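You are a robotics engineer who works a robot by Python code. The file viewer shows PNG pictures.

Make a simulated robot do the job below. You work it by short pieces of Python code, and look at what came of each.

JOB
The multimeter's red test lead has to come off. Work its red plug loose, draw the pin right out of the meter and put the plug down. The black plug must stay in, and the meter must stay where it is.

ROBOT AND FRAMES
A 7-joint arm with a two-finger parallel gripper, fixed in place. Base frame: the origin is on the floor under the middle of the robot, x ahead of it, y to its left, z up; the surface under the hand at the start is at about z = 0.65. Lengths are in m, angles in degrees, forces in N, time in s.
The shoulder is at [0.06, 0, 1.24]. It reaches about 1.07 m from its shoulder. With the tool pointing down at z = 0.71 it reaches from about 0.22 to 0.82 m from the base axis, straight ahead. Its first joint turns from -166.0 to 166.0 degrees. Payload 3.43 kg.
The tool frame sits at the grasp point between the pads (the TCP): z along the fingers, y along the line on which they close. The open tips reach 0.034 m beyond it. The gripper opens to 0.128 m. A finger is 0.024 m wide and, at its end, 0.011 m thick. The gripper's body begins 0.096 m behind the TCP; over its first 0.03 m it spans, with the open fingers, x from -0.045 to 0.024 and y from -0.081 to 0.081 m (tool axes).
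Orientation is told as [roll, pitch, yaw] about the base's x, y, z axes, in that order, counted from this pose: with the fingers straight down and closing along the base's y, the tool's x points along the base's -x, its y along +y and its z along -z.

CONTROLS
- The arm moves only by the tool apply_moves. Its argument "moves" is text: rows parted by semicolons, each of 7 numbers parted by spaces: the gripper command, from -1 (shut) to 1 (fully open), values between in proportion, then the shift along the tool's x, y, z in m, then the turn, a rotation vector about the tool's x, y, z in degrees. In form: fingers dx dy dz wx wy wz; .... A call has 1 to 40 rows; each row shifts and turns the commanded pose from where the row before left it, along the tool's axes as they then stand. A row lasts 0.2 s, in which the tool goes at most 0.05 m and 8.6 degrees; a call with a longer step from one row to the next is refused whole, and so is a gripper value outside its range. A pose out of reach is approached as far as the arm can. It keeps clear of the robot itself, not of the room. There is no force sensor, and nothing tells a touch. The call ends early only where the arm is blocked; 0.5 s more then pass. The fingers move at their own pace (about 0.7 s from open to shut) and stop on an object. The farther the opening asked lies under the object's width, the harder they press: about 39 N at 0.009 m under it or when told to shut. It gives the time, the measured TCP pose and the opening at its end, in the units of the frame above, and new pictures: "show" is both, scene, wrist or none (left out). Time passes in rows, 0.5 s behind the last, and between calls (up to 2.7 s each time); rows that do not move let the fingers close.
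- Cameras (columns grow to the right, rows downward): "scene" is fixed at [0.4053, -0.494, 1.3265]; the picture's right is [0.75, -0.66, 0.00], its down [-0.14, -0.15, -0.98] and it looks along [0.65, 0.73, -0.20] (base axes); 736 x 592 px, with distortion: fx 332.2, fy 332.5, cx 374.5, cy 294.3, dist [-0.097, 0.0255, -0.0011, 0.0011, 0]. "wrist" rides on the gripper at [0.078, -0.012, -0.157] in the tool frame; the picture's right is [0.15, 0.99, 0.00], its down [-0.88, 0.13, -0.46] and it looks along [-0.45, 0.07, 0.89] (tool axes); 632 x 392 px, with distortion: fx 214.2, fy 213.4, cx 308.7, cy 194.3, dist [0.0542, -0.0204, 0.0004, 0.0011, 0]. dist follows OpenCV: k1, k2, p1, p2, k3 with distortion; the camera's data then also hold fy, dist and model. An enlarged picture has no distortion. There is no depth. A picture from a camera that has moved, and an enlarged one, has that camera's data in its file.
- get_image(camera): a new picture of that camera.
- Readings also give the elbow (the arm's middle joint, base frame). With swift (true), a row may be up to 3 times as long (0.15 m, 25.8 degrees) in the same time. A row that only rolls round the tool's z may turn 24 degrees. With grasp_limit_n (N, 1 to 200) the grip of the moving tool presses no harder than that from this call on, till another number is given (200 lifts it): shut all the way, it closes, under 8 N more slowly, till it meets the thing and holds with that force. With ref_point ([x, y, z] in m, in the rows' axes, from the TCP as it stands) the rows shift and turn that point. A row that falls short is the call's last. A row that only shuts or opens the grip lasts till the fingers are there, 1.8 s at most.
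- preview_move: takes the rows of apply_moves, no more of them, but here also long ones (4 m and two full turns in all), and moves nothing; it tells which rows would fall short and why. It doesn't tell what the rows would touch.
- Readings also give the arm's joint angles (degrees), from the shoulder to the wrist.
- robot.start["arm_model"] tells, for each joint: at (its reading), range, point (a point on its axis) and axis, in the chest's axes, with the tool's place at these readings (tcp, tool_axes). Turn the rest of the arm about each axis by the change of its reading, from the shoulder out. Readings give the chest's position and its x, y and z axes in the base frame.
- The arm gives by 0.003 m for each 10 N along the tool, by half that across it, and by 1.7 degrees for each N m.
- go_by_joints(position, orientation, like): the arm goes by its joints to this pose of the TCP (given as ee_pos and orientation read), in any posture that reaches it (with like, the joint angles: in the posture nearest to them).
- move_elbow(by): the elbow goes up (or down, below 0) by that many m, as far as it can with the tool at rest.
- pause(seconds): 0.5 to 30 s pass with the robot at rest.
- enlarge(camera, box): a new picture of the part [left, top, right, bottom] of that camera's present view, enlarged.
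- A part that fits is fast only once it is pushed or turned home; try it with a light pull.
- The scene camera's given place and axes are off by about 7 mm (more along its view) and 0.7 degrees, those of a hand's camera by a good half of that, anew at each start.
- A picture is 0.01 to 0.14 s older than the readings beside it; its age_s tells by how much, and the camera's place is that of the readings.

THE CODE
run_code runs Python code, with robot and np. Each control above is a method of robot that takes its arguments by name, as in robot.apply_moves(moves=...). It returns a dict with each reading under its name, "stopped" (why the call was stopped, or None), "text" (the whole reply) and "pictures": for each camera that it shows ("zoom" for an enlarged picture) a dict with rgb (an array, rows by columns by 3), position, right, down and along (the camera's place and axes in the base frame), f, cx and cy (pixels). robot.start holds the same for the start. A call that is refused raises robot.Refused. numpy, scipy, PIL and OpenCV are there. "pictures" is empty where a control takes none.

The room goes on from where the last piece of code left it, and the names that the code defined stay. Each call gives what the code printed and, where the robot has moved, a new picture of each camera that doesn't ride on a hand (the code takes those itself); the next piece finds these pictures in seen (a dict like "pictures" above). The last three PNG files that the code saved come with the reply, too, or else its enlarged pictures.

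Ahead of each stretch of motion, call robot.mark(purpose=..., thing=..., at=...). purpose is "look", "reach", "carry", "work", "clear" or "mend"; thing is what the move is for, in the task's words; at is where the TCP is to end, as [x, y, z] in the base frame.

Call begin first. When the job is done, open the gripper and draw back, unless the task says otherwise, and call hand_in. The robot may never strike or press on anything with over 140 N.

Request:
begin()

```text
The code runs in /workdir/runs/start0.
t: 0.0
ee_pos: [0.6231, -0.1278, 1.0281]
orientation: [-0.1, 0.1, 0.0]
width: 0.1279
joint angles: [-34.8, 92.1, 86.6, 102.6, -92.8, -92.9, -68.0]
elbow: [0.4406, 0.2153, 1.259]
chest position: [0.0604, 0.0009, 1.2388]
chest axes: [[1.0, -0.0002, 0.0], [0.0002, 1.0, 0.0], [0.0, 0.0, 1.0]]
at 0 s; pictures: scene
```

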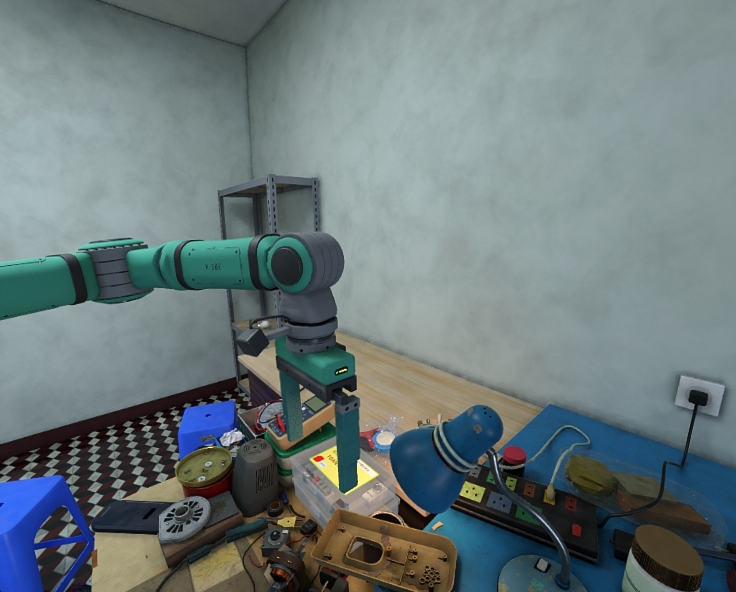

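```python
from PIL import Image
import cv2
print(robot.start.keys())
print(robot.start['arm_model'])
w=robot.get_image(camera='wrist')
p=w['pictures']['wrist']
print({k:v for k,v in p.items() if k!='rgb'})
Image.fromarray(p['rgb']).resize((1264,784),Image.LANCZOS).save('w0.png')
z=robot.enlarge(camera='scene',box=[230,370,410,515])
print({k:v for k,v in z['pictures']['zoom'].items() if k!='rgb'})
Image.fromarray(z['pictures']['zoom']['rgb']).save('z0.png')
print(z['pictures']['zoom']['rgb'].shape)
```

```text
dict_keys(['stopped', 'text', 't', 'ee_pos', 'orientation', 'width', 'joint angles', 'elbow', 'chest position', 'chest axes', 'pictures', 'arm_model'])
{'at': [-34.81, 92.09, 86.59, 102.64, -92.78, -92.86, -67.95], 'range': [[-164.0, 164.0], [-84.0, 124.0], [-147.0, 147.0], [2.0, 147.0], [-164.0, 164.0], [-115.0, 115.0], [-172.0, 172.0]], 'point': [[0.0001, 0.0, 0.1002], [0.0001, 0.0, 0.0002], [0.107, 0.0743, 0.0049], [0.3797, 0.2146, 0.0184], [0.4634, 0.1157, 0.0266], [0.5616, -0.1269, 0.0397], [0.5617, -0.1269, -0.0303]], 'axis': [[0.0, 0.0, -1.0], [0.5708, -0.8211, 0.0], [0.8205, 0.5704, 0.0365], [0.0638, -0.028, -0.9976], [0.3748, -0.9258, 0.05], [-0.9269, -0.3752, -0.0002], [0.0002, 0.0, -1.0]], 'slides': [False, False, False, False, False, False, False], 'tcp': [0.5617, -0.1269, -0.2113], 'tool_axes': [[-1.0, 0.0001, -0.0002], [0.0001, 1.0, 0.0], [0.0002, 0.0, -1.0]]}
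{'position': array([ 0.543 , -0.1389,  1.1844]), 'right': array([-1.468e-01,  9.892e-01, -2.000e-04]), 'down': array([0.8807, 0.1308, 0.4553]), 'along': array([ 0.4503,  0.0666, -0.8904]), 'f': 214.2, 'cx': 308.7, 'cy': 194.3, 'fy': 213.4, 'dist': array([ 0.0542, -0.0204,  0.0004,  0.0011,  0.    ]), 'model': 'radial', 'age_s': 0.027}
{'position': array([ 0.4053, -0.494 ,  1.3265]), 'right': array([ 0.7479, -0.6639,  0.    ]), 'down': array([-0.1359, -0.1531, -0.9788]), 'along': array([ 0.6498,  0.732 , -0.2047]), 'f': 1234.6, 'cx': 585.1, 'cy': -282.9, 'age_s': 0.029}
(589, 736, 3)
at 0 s; pictures: w0.png, z0.png
```

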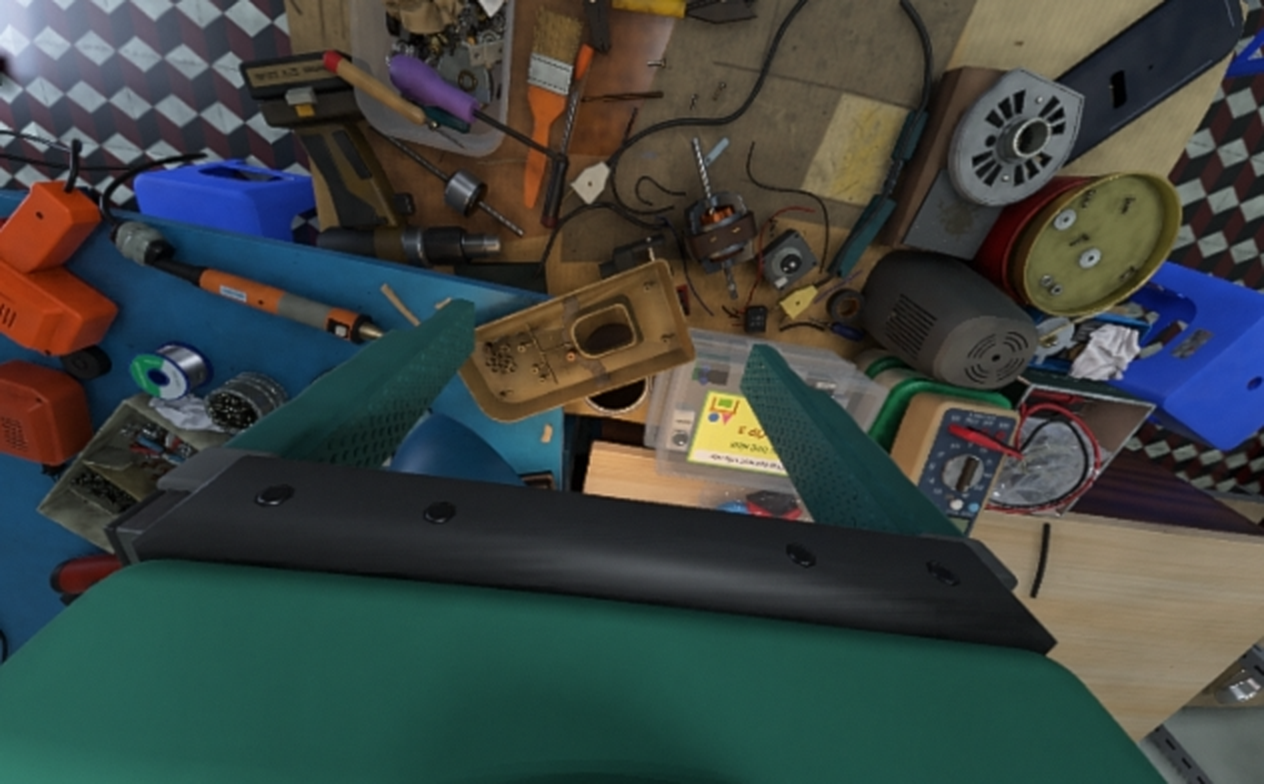

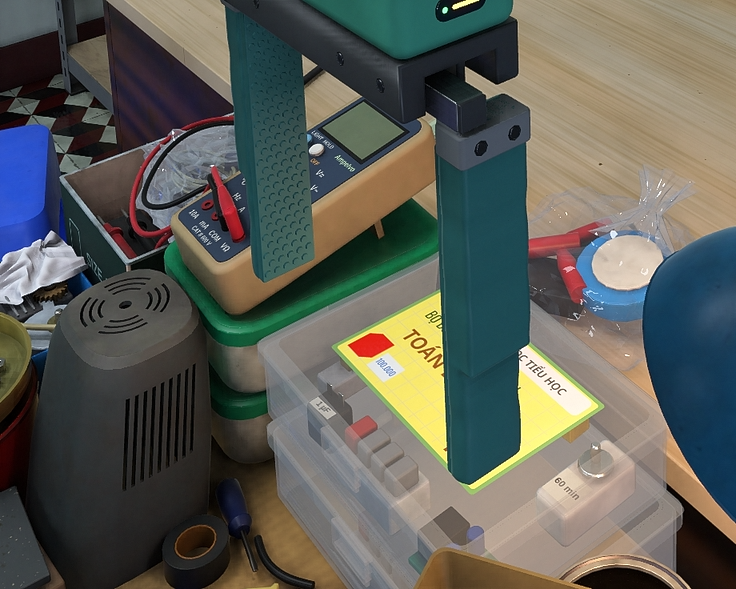

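```python
def save(z,name,cam='zoom'):
    p=z['pictures'][cam]
    Image.fromarray(p['rgb']).save(name)
    print(name,p['rgb'].shape,{k:v for k,v in p.items() if k!='rgb'})
    return p
S1=save(robot.enlarge(camera='scene',box=[255,390,345,462]),'s1.png')
S2=save(robot.enlarge(camera='scene',box=[262,402,307,442]),'s2.png')
W1=save(robot.enlarge(camera='wrist',box=[430,175,580,275]),'w1.png')
```

```text
s1.png (589, 736, 3) {'position': array([ 0.4053, -0.494 ,  1.3265]), 'right': array([ 0.7479, -0.6639,  0.    ]), 'down': array([-0.1359, -0.1531, -0.9788]), 'along': array([ 0.6498,  0.732 , -0.2047]), 'f': 2516.5, 'cx': 951.9, 'cy': -731.9, 'age_s': 0.029}
s2.png (589, 736, 3) {'position': array([ 0.4053, -0.494 ,  1.3265]), 'right': array([ 0.7479, -0.6639,  0.    ]), 'down': array([-0.1359, -0.1531, -0.9788]), 'along': array([ 0.6498,  0.732 , -0.2047]), 'f': 4532.9, 'cx': 1629.3, 'cy': -1491.8, 'age_s': 0.029}
w1.png (389, 632, 3) {'position': array([ 0.543 , -0.1389,  1.1844]), 'right': array([-1.468e-01,  9.892e-01, -2.000e-04]), 'down': array([0.8807, 0.1308, 0.4553]), 'along': array([ 0.4503,  0.0666, -0.8904]), 'f': 847.5, 'cx': -435.7, 'cy': 75.6, 'age_s': 0.027}
at 0 s; pictures: s1.png, s2.png, w1.png
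```

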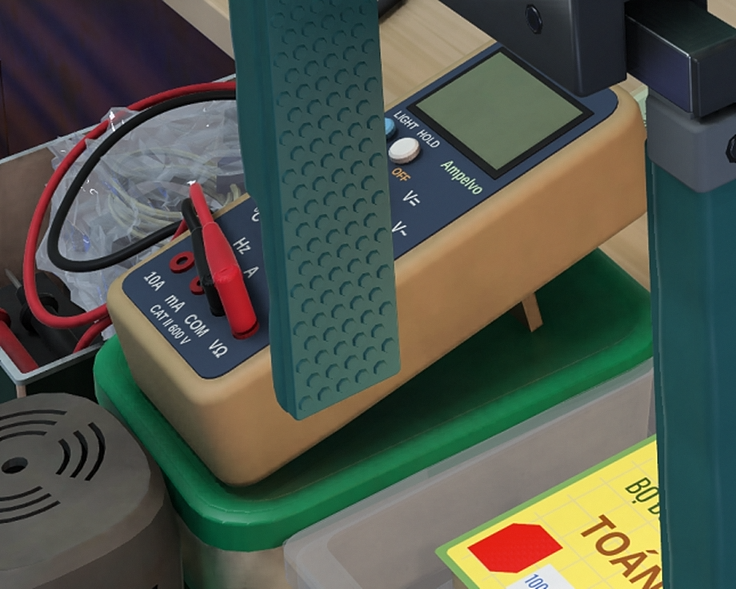

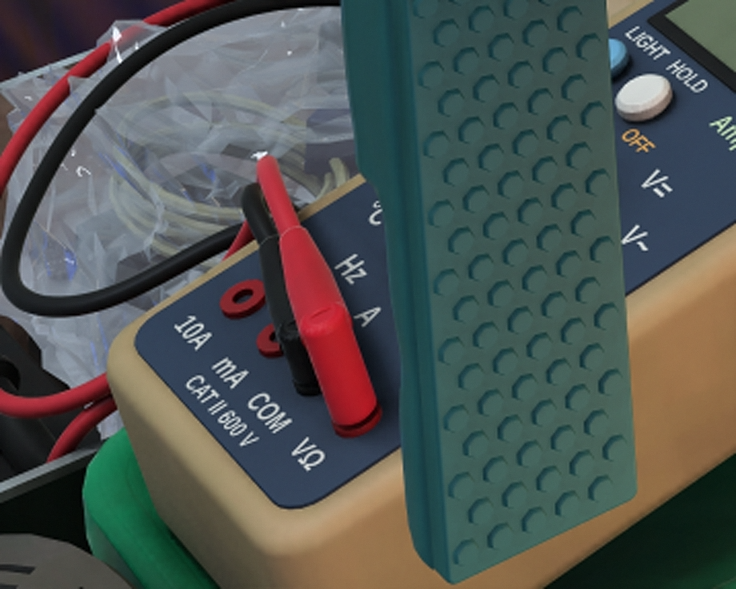

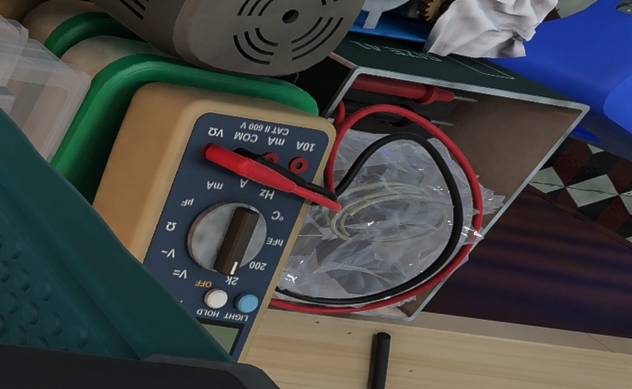

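```python
W2=save(robot.enlarge(camera='wrist',box=[465,200,525,240]),'w2.png')
Image.fromarray(W2['rgb']).resize((1264,int(W2['rgb'].shape[0]*2)),Image.LANCZOS).save('w2.png')
S3=save(robot.enlarge(camera='scene',box=[268,408,292,434]),'s3.png')
Image.fromarray(W1['rgb']).resize((1264,int(W1['rgb'].shape[0]*2)),Image.LANCZOS).save('w1.png')
```

```text
w2.png (389, 632, 3) {'position': array([ 0.543 , -0.1389,  1.1844]), 'right': array([-1.468e-01,  9.892e-01, -2.000e-04]), 'down': array([0.8807, 0.1308, 0.4553]), 'along': array([ 0.4503,  0.0666, -0.8904]), 'f': 2127.2, 'cx': -1477.3, 'cy': -54.3, 'age_s': 0.027}
s3.png (589, 736, 3) {'position': array([ 0.4053, -0.494 ,  1.3265]), 'right': array([ 0.7479, -0.6639,  0.    ]), 'down': array([-0.1359, -0.1531, -0.9788]), 'along': array([ 0.6498,  0.732 , -0.2047]), 'f': 4710.2, 'cx': 1742.0, 'cy': -1545.7, 'age_s': 0.029}
at 0 s; pictures: w2.png, s3.png, w1.png
```

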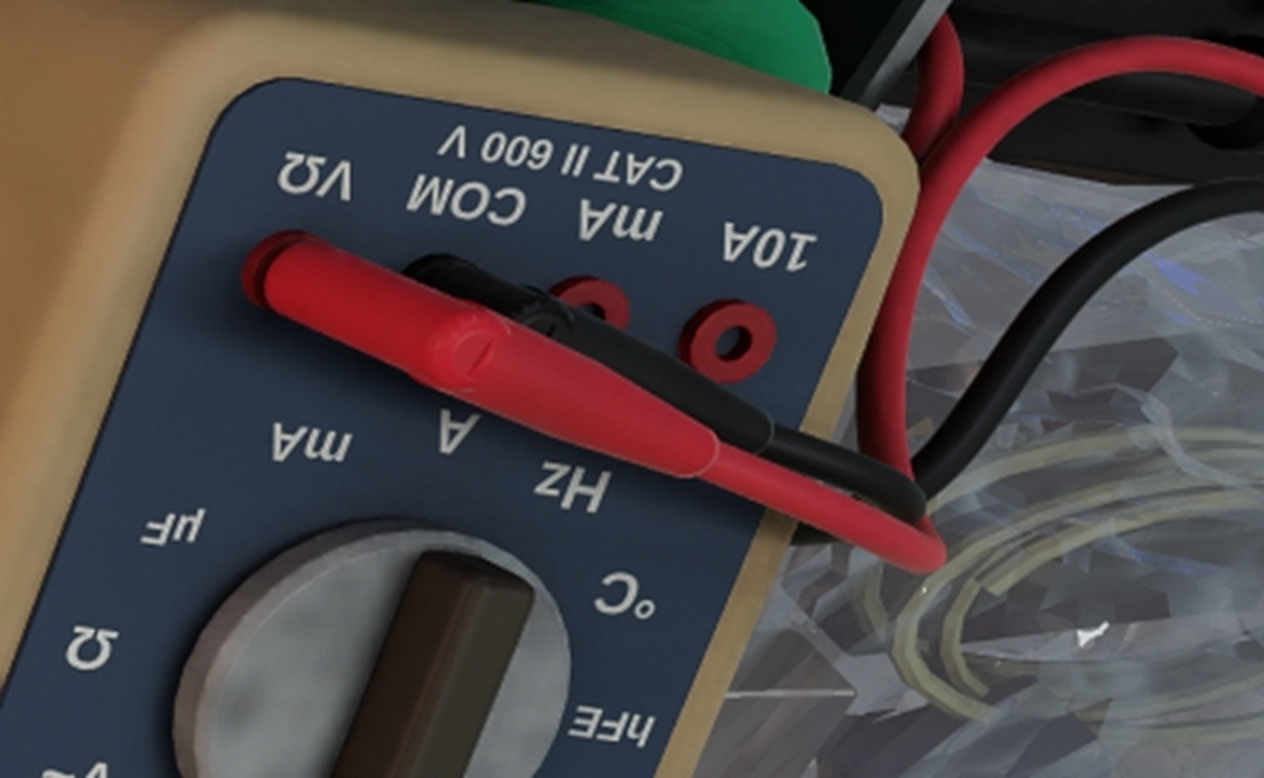

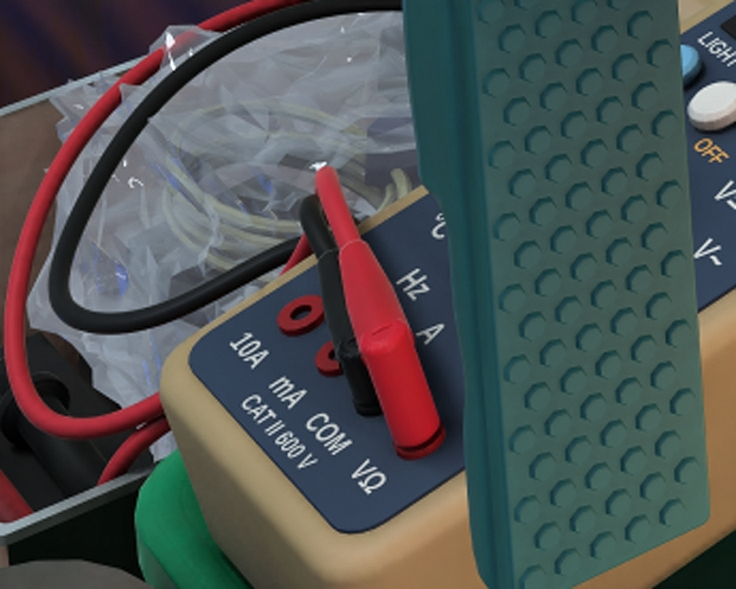

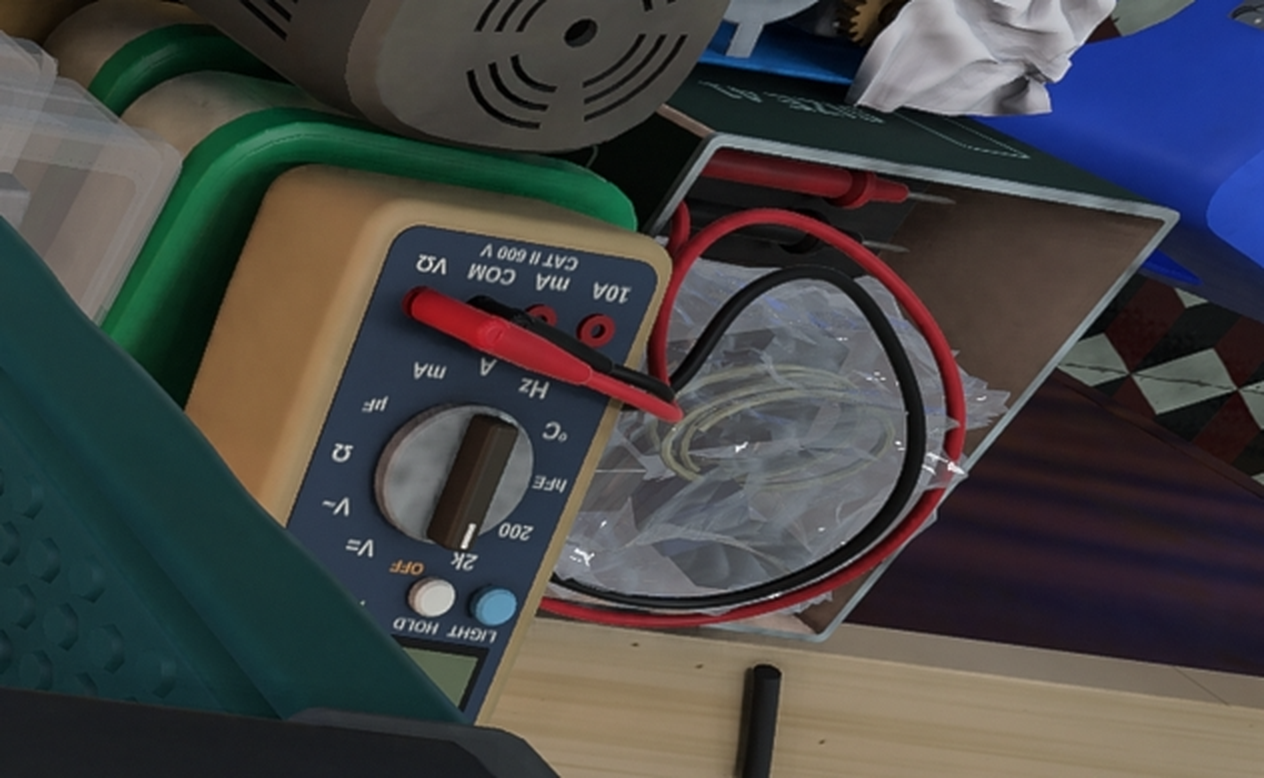

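```python
def ray(p,u,v):
    if 'dist' in p:
        K=np.array([[p['f'],0,p['cx']],[0,p['fy'],p['cy']],[0,0,1]])
        x,y=cv2.undistortPoints(np.array([[[u,v]]],float),K,np.array(p['dist']))[0,0]
    else:
        x=(u-p['cx'])/p['f']; y=(v-p['cy'])/p['f']
    d=np.array(p['along'])+x*np.array(p['right'])+y*np.array(p['down'])
    return np.array(p['position']),d/np.linalg.norm(d)
def tri(*obs):
    A=np.zeros((3,3));b=np.zeros(3);rs=[]
    for p,u,v in obs:
        o,d=ray(p,u,v);M=np.eye(3)-np.outer(d,d);A+=M;b+=M@o;rs.append((o,d))
    X=np.linalg.solve(A,b)
    return X,[round(float(np.linalg.norm(np.cross(X-o,d))),4) for o,d in rs]
def proj(p,X):
    d=np.array(X)-p['position'];x=d@p['right']/(d@p['along']);y=d@p['down']/(d@p['along'])
    if 'dist' in p:
        K=np.array([[p['f'],0,p['cx']],[0,p['fy'],p['cy']],[0,0,1]])
        return cv2.projectPoints(np.array([[x,y,1.]]),np.zeros(3),np.zeros(3),K,np.array(p['dist']))[0][0,0]
    return np.array([p['cx']+p['f']*x,p['cy']+p['f']*y])
np.set_printoptions(precision=4,suppress=True)
pts={'10A':((S3,300,313),(W2,733/2,341/2)),
'redtop':((S3,385,335),(W2,470/2,348/2)),
'redbase':((S3,420,442),(W2,285/2,270/2)),
'redend':((S3,350,246),(W2,705/2,450/2)),
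'blktop':((S3,350,347),(W2,545/2,312/2)),
'hold':((S1,404,148),(W1,433/2,598/2)),
'Hz':((S3,412,284),(W2,573/2,487/2)),
'VO':((S3,371,479),(W2,316/2,177/2)),
'10At':((S3,250,350),(W2,768/2,246/2)),
'OFF':((S1,401,175),(W1,407/2,568/2)),
'V=':((S1,410,198),(W1,359/2,548/2)),
'V~':((S1,400,228),(W1,335/2,506/2)),
}
for k,o in pts.items(): print(k,*tri(*o))
```

```text
10A [0.7379 0.2994 0.7906] [0.0004, 0.0004]
redtop [0.73   0.2441 0.8167] [0.0006, 0.0006]
redbase [0.7361 0.2453 0.7916] [0.0004, 0.0004]
redend [0.7381 0.2749 0.8165] [0.0004, 0.0004]
blktop [0.7305 0.2613 0.8054] [0.0008, 0.0008]
hold [0.8138 0.2712 0.818 ] [0.0, 0.0]
Hz [0.7557 0.2872 0.7952] [0.0, 0.0]
VO [0.7266 0.2467 0.7876] [0.0007, 0.0007]
10At [0.7286 0.3024 0.7853] [0.0006, 0.0006]
OFF [0.8094 0.2659 0.8113] [0.0001, 0.0001]
V= [0.8016 0.2449 0.8152] [0.0003, 0.0003]
V~ [0.7909 0.2342 0.8127] [0.0001, 0.0001]
at 0 s; pictures: none, as the robot has not moved
```

```python
from scipy.spatial.transform import Rotation as Rot, Slerp
Z0=z['pictures']['zoom']
print('dome top',tri((Z0,125,303),(W1,581/2,32/2)))
print('box corner',tri((Z0,60,178),(W1,1178/2,214/2)))
print('box corner2',tri((Z0,128,262),(W1,717/2,137/2)))
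R0=np.diag([-1.,1,-1])
def R_of(o): return Rot.from_euler('xyz',o,degrees=True).as_matrix()@R0
def o_of(R): return Rot.from_matrix(R@R0.T).as_euler('xyz',degrees=True)
cmd={'p':np.array(robot.start['ee_pos']),'R':R_of(robot.start['orientation']),'g':1.0}
def gval(w): return w/0.128*2-1
def rows_from(poses):
    p,R=cmd['p'],cmd['R'];out=[]
    for (q,Q,g) in poses:
        d=R.T@(q-p);w=Rot.from_matrix(R.T@Q).as_rotvec(degrees=True)
        out.append('%.4f %.6f %.6f %.6f %.4f %.4f %.4f'%(g,*d,*w));p,R=q,Q
    return '; '.join(out)
def ease(n,a=0.25):
    t=(np.arange(n)+.5)/n;v=np.minimum(1,np.minimum(t,1-t)/a);s=np.cumsum(v);return s/s[-1]
def line(q,Q,g,n,frm=None,a=0.25):
    p,R,g0=frm if frm is not None else (cmd['p'],cmd['R'],cmd['g'])
    sl=Slerp([0,1],Rot.from_matrix([R,Q]))
    return [(p+(q-p)*s,sl(min(s,1)).as_matrix(),g0+(g-g0)*s) for s in ease(n,a)]
def go(poses,**kw):
    r=robot.apply_moves(moves=rows_from(poses),**kw)
    cmd['p'],cmd['R'],cmd['g']=poses[-1]
    print(r['text']);print('cmd',cmd['p'],o_of(cmd['R']))
    return r
def frame(n,a):
    zz=-np.array(n,float);zz/=np.linalg.norm(zz);x=np.array(a,float);x=x-zz*(x@zz);x/=np.linalg.norm(x)
    return np.c_[x,np.cross(zz,x),zz]
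n0=np.array([-np.sin(np.radians(20)),0.01,np.cos(np.radians(20))])
Rg=frame(n0,[0.2,1,0.07])
P1=np.array([0.729,0.244,0.817])+0.13*n0
path=line(P1,Rg,gval(0.036),17)
print(P1,o_of(Rg))
print(robot.preview_move(moves=rows_from(path))['text'])
```

```text
dome top (array([0.6666, 0.2828, 0.7538]), [0.0013, 0.0013])
box corner (array([0.7153, 0.5684, 0.6952]), [0.0021, 0.0021])
box corner2 (array([0.7044, 0.3807, 0.7154]), [0.0015, 0.0015])
[0.6845 0.2453 0.9392] [  19.7053    3.5375 -101.4496]
every row is in reach
at 0 s; pictures: scene
```

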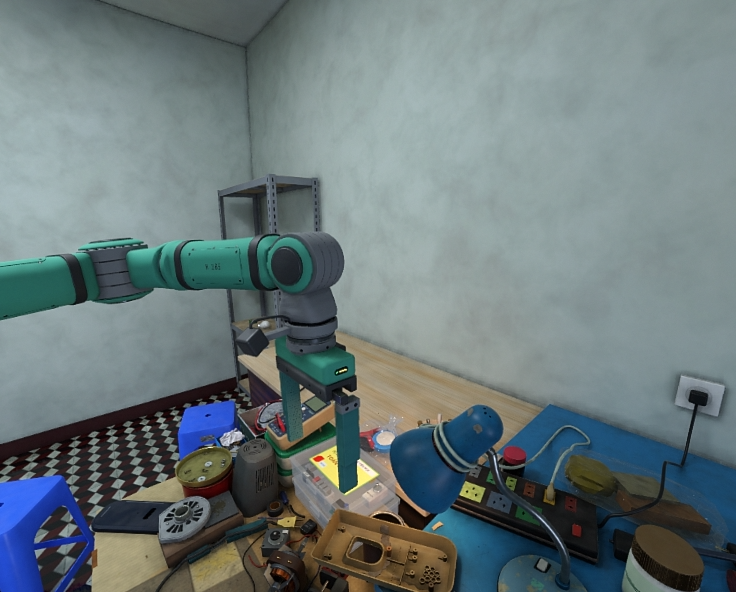

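```python
robot.mark(purpose='reach',thing='red plug',at=P1.tolist())
r=go(path,show='wrist')
WA=r['pictures']['wrist']
Image.fromarray(WA['rgb']).resize((1264,784),Image.LANCZOS).save('wa.png')
print({k:v for k,v in WA.items() if k!='rgb'})
```

```text
t: 3.9
ee_pos: [0.6836, 0.2476, 0.939]
orientation: [19.6, 3.6, -101.3]
width: 0.0362
joint angles: [-70.5, 88.3, 96.9, 98.8, -77.4, -65.8, 70.9]
elbow: [0.2445, 0.3959, 1.2221]
joints allow a turn about the tool's z of: [100.0, -280.0]
chest position: [0.0604, 0.001, 1.2388]
chest axes: [[1.0, -0.0002, 0.0001], [0.0002, 1.0, -0.0001], [-0.0001, 0.0001, 1.0]]
cmd [0.6845 0.2453 0.9392] [  19.7053    3.5375 -101.4496]
{'position': array([0.6342, 0.3249, 1.0867]), 'right': array([ 0.9379, -0.0621,  0.3412]), 'down': array([-0.2101, -0.8845,  0.4165]), 'along': array([ 0.2759, -0.4624, -0.8427]), 'f': 214.2, 'cx': 308.7, 'cy': 194.3, 'fy': 213.4, 'dist': array([ 0.0542, -0.0204,  0.0004,  0.0011,  0.    ]), 'model': 'radial', 'age_s': 0.027}
at 4 s; pictures: scene, wa.png
```

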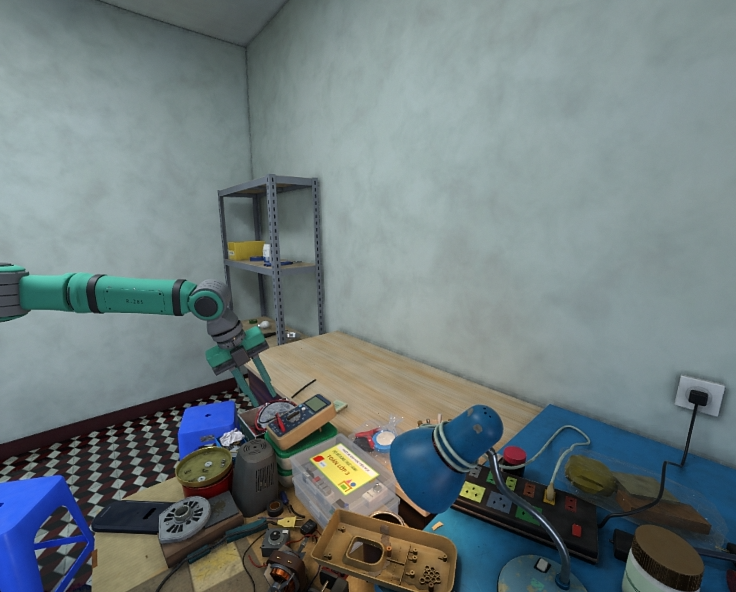

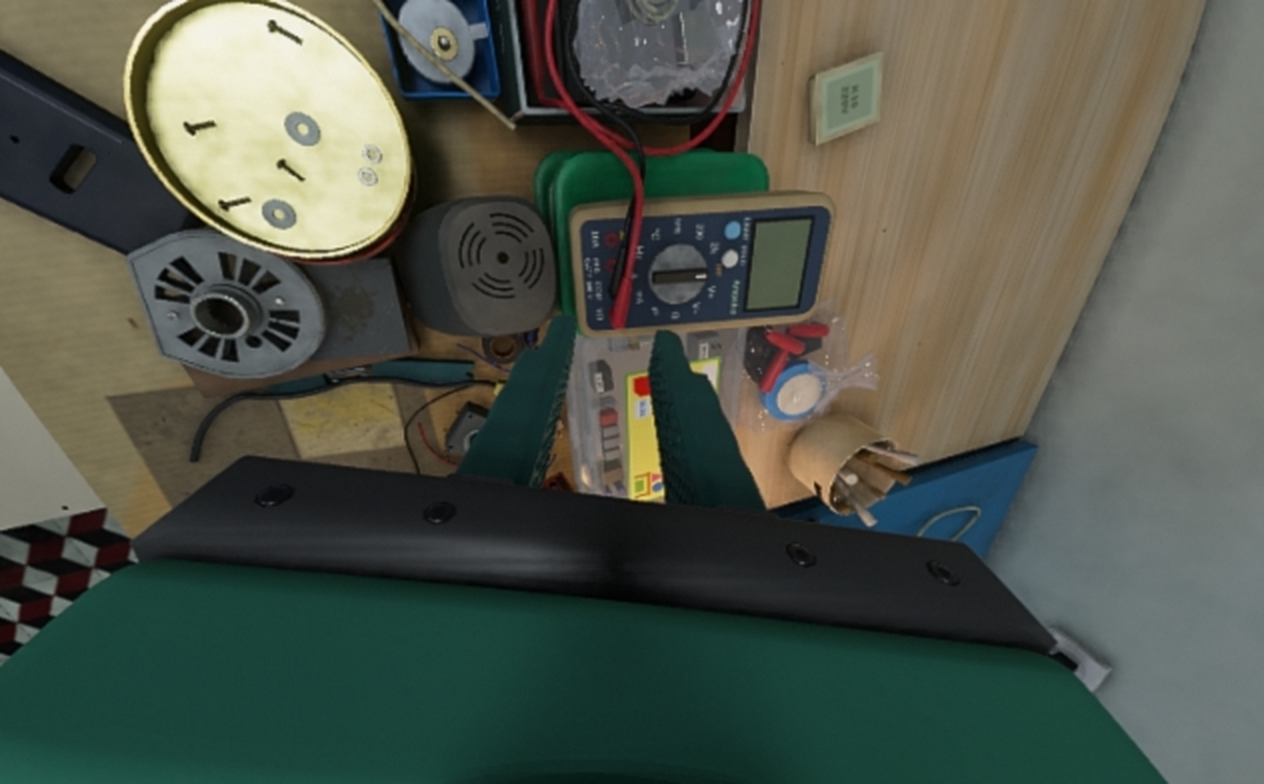

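```python
def save2(z,name,k=2):
    p=z['pictures']['zoom'];h,w=p['rgb'].shape[:2]
    Image.fromarray(p['rgb']).resize((w*k,h*k),Image.LANCZOS).save(name)
    print(name,p['f'],p['cx'],p['cy'],p['position'])
    return p
WA1=save2(robot.enlarge(camera='wrist',box=[275,80,425,175]),'wa1.png')
WA2=save2(robot.enlarge(camera='wrist',box=[270,105,370,170]),'wa2.png')
SA1=save2(robot.enlarge(camera='scene',box=[250,380,345,456]),'sa1.png')
```

```text
wa1.png 886.5 148.6 468.5 [0.6342 0.3249 1.0867]
wa2.png 1290.0 248.6 535.3 [0.6342 0.3249 1.0867]
sa1.png 2394.2 941.7 -622.1 [ 0.4053 -0.494   1.3265]
at 4 s; pictures: wa1.png, wa2.png, sa1.png
```

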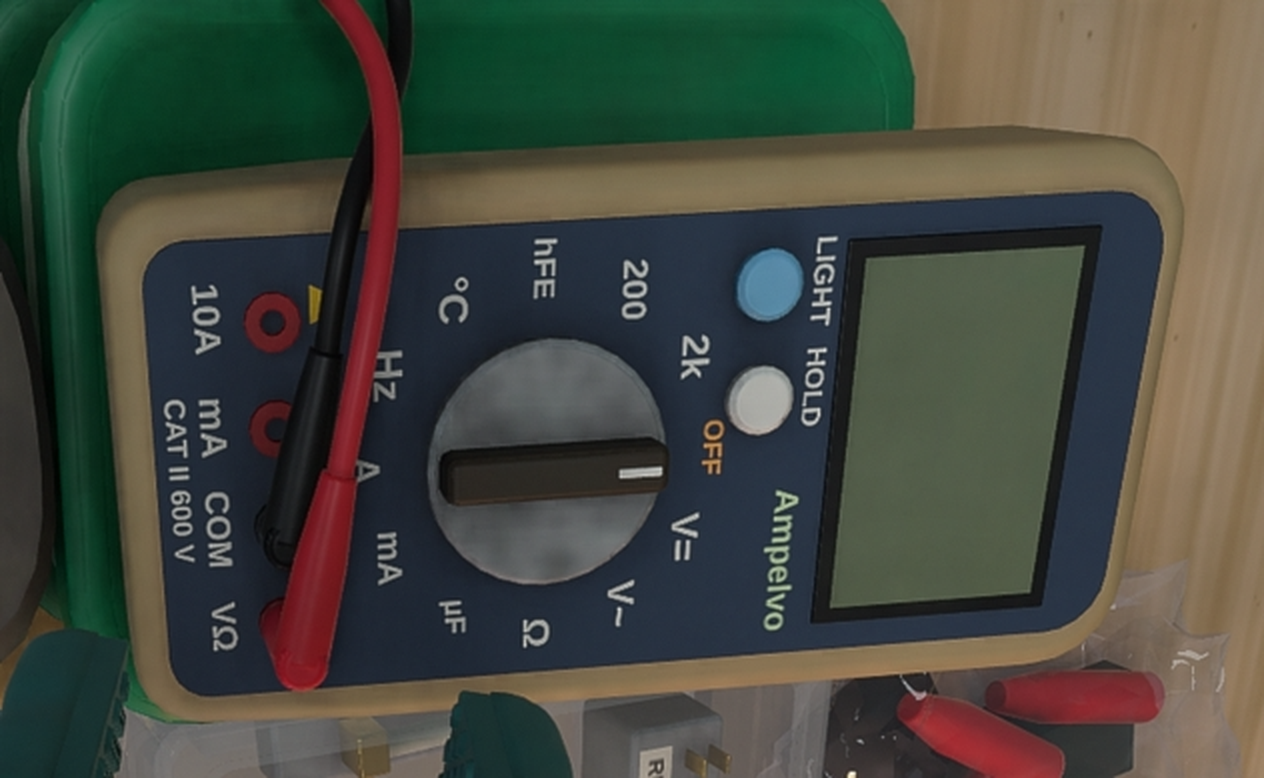

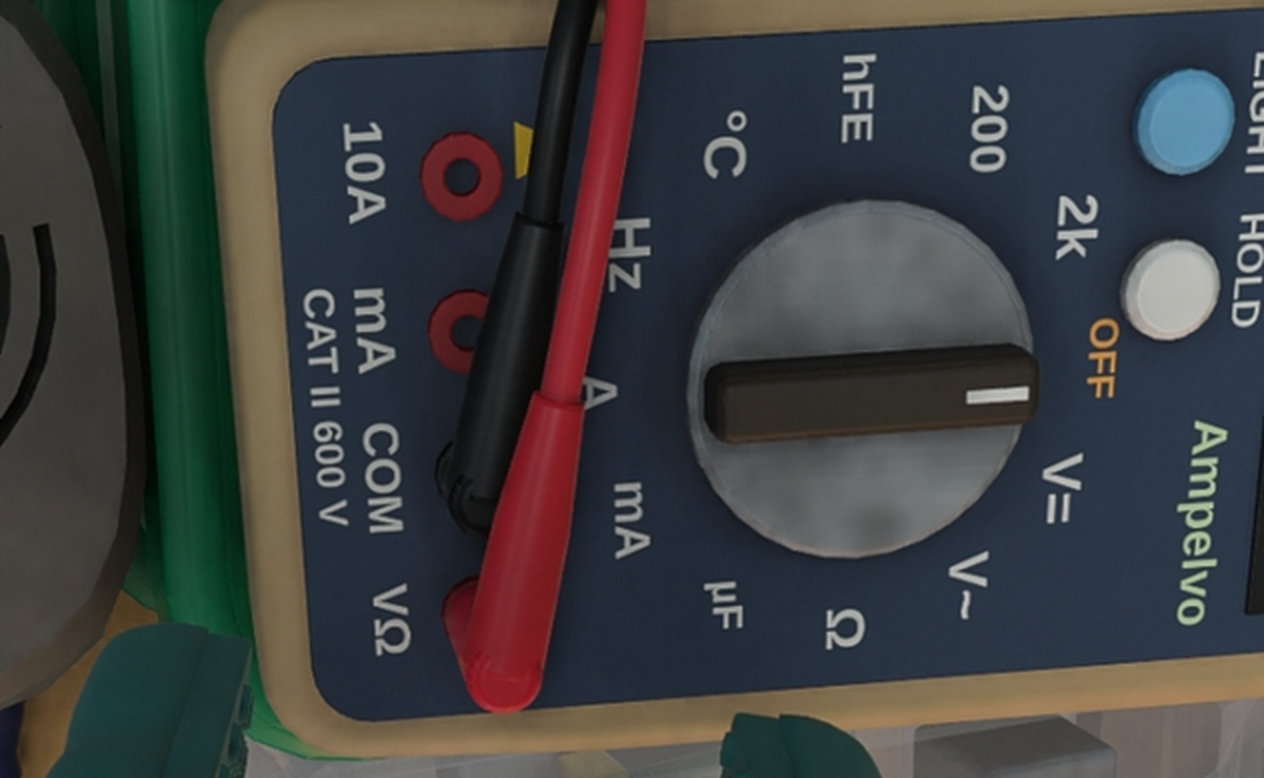

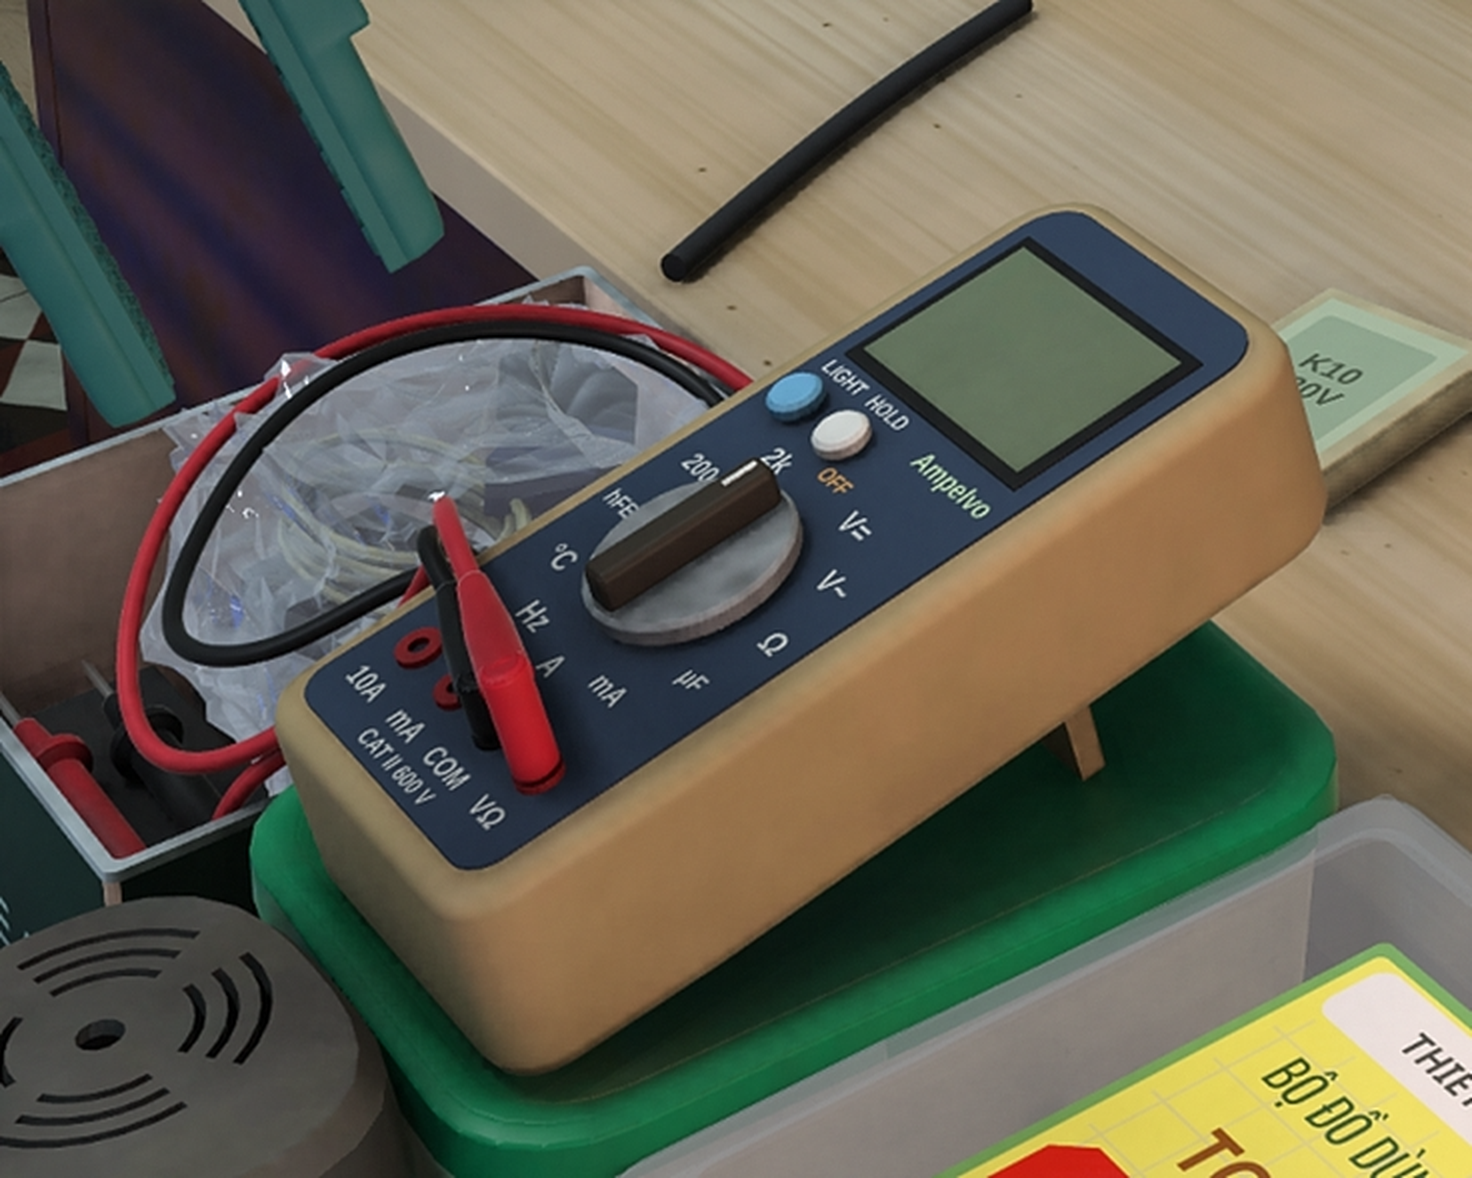

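```python
def h(p,u,v): return (p,(u+.5)/2-.5,(v+.5)/2-.5)
pts={
'10A':[h(SA1,418,647),h(W2,733,341),h(WA2,461,176)],
'redtop':[h(SA1,503,668),h(W2,470,348),h(WA2,505,678)],
'redend':[h(SA1,470,575),h(W2,705,450),h(WA2,562,402)],
'blktop':[h(W2,545,312),h(WA2,478,505)],
'blkend':[h(SA1,447,585),h(W2,762,430),h(WA2,538,222)],
'hold':[h(SA1,840,430),h(W1,433,598),h(WA1,760,402)],
'light':[h(SA1,793,392),h(W1,495,607),h(WA1,771,286)],
'Hz':[h(SA1,533,616),h(W2,573,487),h(WA2,630,255)],
'VO':[h(SA1,488,812),h(W2,316,177),h(WA2,391,620)],
'10At':[h(SA1,366,685),h(W2,768,246),h(WA2,364,173)],
'COM':[h(SA1,447,768),h(W2,466,199),h(WA2,383,479)],
'OFF':[h(SA1,835,481),h(W1,407,568),h(WA2,1102,359)],
'V=':[h(SA1,855,526),h(W1,359,548),h(WA2,1062,488)],
'Ohm':[h(SA1,771,643),h(W2,91,647),h(WA2,845,629)],
'uF':[h(SA1,691,681),h(W2,173,527),h(WA2,724,605)],
'mA':[h(SA1,607,690),h(W2,311,442),h(WA2,632,520)],
'C':[h(SA1,563,556),h(W2,624,596),h(WA2,725,146)],
'mark':[h(SA1,737,473),h(W1,468,537),h(WA2,998,396)],
'lcd1':[h(SA1,864,349),h(WA1,864,258)],
'lcd2':[h(SA1,1025,248),h(WA1,1084,245)],
'lcd3':[h(SA1,1184,364),h(WA1,1032,594)],
'lcd4':[h(SA1,1017,472),h(WA1,830,607)],
'dome':[h(SA1,100,1034),h(W1,581,32),h(WA,502,257)],
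}
X={}
for k,o in pts.items():
    X[k],e=tri(*o);print(k,X[k],e, tri(*o[1:])[0] if len(o)==3 else '')
face=['Hz','VO','10At','COM','OFF','V=','Ohm','uF','mA','C']
A=np.array([X[k] for k in face]);c=A.mean(0);u,s,vt=np.linalg.svd(A-c);n=vt[2]*np.sign(vt[2][2]);print(n,s)
for k in X: print(k,round((X[k]-c)@n,4))
```

```text
10A [0.7299 0.2811 0.8046] [0.0016, 0.0018, 0.0004] [0.7291 0.2812 0.8069]
redtop [0.7237 0.2311 0.8273] [0.0014, 0.0014, 0.0005] [0.7229 0.2314 0.8288]
redend [0.7317 0.2605 0.8277] [0.0012, 0.0012, 0.0003] [0.731  0.2608 0.8291]
blktop [0.724  0.2482 0.818 ] [0.0005, 0.0005] 
blkend [0.7343 0.2773 0.8166] [0.0014, 0.0014, 0.0004] [0.7334 0.2774 0.8182]
hold [0.8082 0.262  0.825 ] [0.0006, 0.0007, 0.0002] [0.8077 0.2621 0.8258]
light [0.8087 0.2805 0.825 ] [0.0007, 0.0008, 0.0002] [0.8082 0.2805 0.8259]
Hz [0.7482 0.271  0.8078] [0.0014, 0.0015, 0.0003] [0.7475 0.2711 0.8097]
VO [0.7191 0.2312 0.8011] [0.0016, 0.0016, 0.0008] [0.7183 0.2316 0.803 ]
10At [0.72   0.2821 0.8009] [0.0019, 0.002, 0.0004] [0.7192 0.2822 0.8035]
COM [0.7195 0.2481 0.801 ] [0.0016, 0.0017, 0.0006] [0.7186 0.2485 0.803 ]
OFF [0.8024 0.2544 0.8204] [0.0009, 0.001, 0.0003] [0.8018 0.2545 0.8215]
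V= [0.7984 0.2394 0.8194] [0.0006, 0.0008, 0.0003] [0.7979 0.2395 0.8202]
Ohm [0.7722 0.2247 0.8139] [0.001, 0.0011, 0.0003] [0.7715 0.225  0.815 ]
uF [0.7581 0.2291 0.8103] [0.0012, 0.0013, 0.0005] [0.7573 0.2294 0.8117]
mA [0.7473 0.2406 0.8078] [0.0014, 0.0015, 0.0003] [0.7464 0.2409 0.8095]
C [0.7595 0.2817 0.81  ] [0.0012, 0.0014, 0.0005] [0.7587 0.2817 0.8116]
mark [0.7829 0.2546 0.8301] [0.0009, 0.001, 0.0002] [0.7825 0.2547 0.8313]
lcd1 [0.826  0.283  0.8255] [0.0, 0.0] 
lcd2 [0.8627 0.2822 0.8342] [0.0002, 0.0002] 
lcd3 [0.8614 0.2229 0.8348] [0.0001, 0.0001] 
lcd4 [0.8245 0.2241 0.8261] [0.0002, 0.0002] 
dome [0.6625 0.2718 0.7626] [0.0023, 0.002, 0.0013] [0.6616 0.2721 0.7652]
[-0.2267  0.0101  0.9739] [0.0951 0.0623 0.0004]
10A 0.0013
redtop 0.0243
redend 0.0232
blktop 0.0154
blkend 0.012
hold 0.0032
light 0.0033
Hz 0.0003
VO -0.0001
10At 0.0
COM -0.0001
OFF -0.0
V= -0.0002
Ohm 0.0002
uF -0.0
mA 0.0001
C -0.0001
mark 0.0139
lcd1 -0.0
lcd2 0.0001
lcd3 0.0003
lcd4 0.0003
dome -0.0244
at 4 s; pictures: none, as the robot has not moved
```

```python
WA3=save2(robot.enlarge(camera='wrist',box=[255,145,365,213]),'wa3.png')
WA4=save2(robot.enlarge(camera='wrist',box=[235,0,455,135]),'wa4.png')
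SA2=save2(robot.enlarge(camera='scene',box=[225,355,290,412]),'sa2.png')
TA=(np.array(r['ee_pos']),R_of(r['orientation']),r['width'])
for sy in (-1,1):
  for sx in (-1,1):
    for off in (0,0.011):
        q=TA[0]+TA[1]@np.array([sx*0.012,sy*(TA[2]/2+off),0.034])
        print(sx,sy,off,proj(WA3,q)*2,proj(SA2,q)*2)
```

```text
wa3.png 1224.4 309.0 281.9 [0.6342 0.3249 1.0867]
wa4.png 626.8 213.9 556.8 [0.6342 0.3249 1.0867]
sa2.png 3238.7 1538.5 -597.7 [ 0.4053 -0.494   1.3265]
-1 -1 0 [395.4256 437.0257] [775.6955 975.6543]
-1 -1 0.011 [266.2313 419.9998] [ 689.8716 1024.7333]
1 -1 0 [426.088  167.9939] [736.1895 877.7779]
1 -1 0.011 [289.892  149.0297] [652.2609 925.1577]
-1 1 0 [814.2577 492.2215] [1051.9284  817.6885]
-1 1 0.011 [939.6374 508.7447] [1134.0317  770.7372]
1 1 0 [867.2566 229.4229] [1006.4672  725.1992]
1 1 0.011 [999.2154 247.7971] [1086.8432  679.8249]
at 4 s; pictures: wa3.png, wa4.png, sa2.png
```

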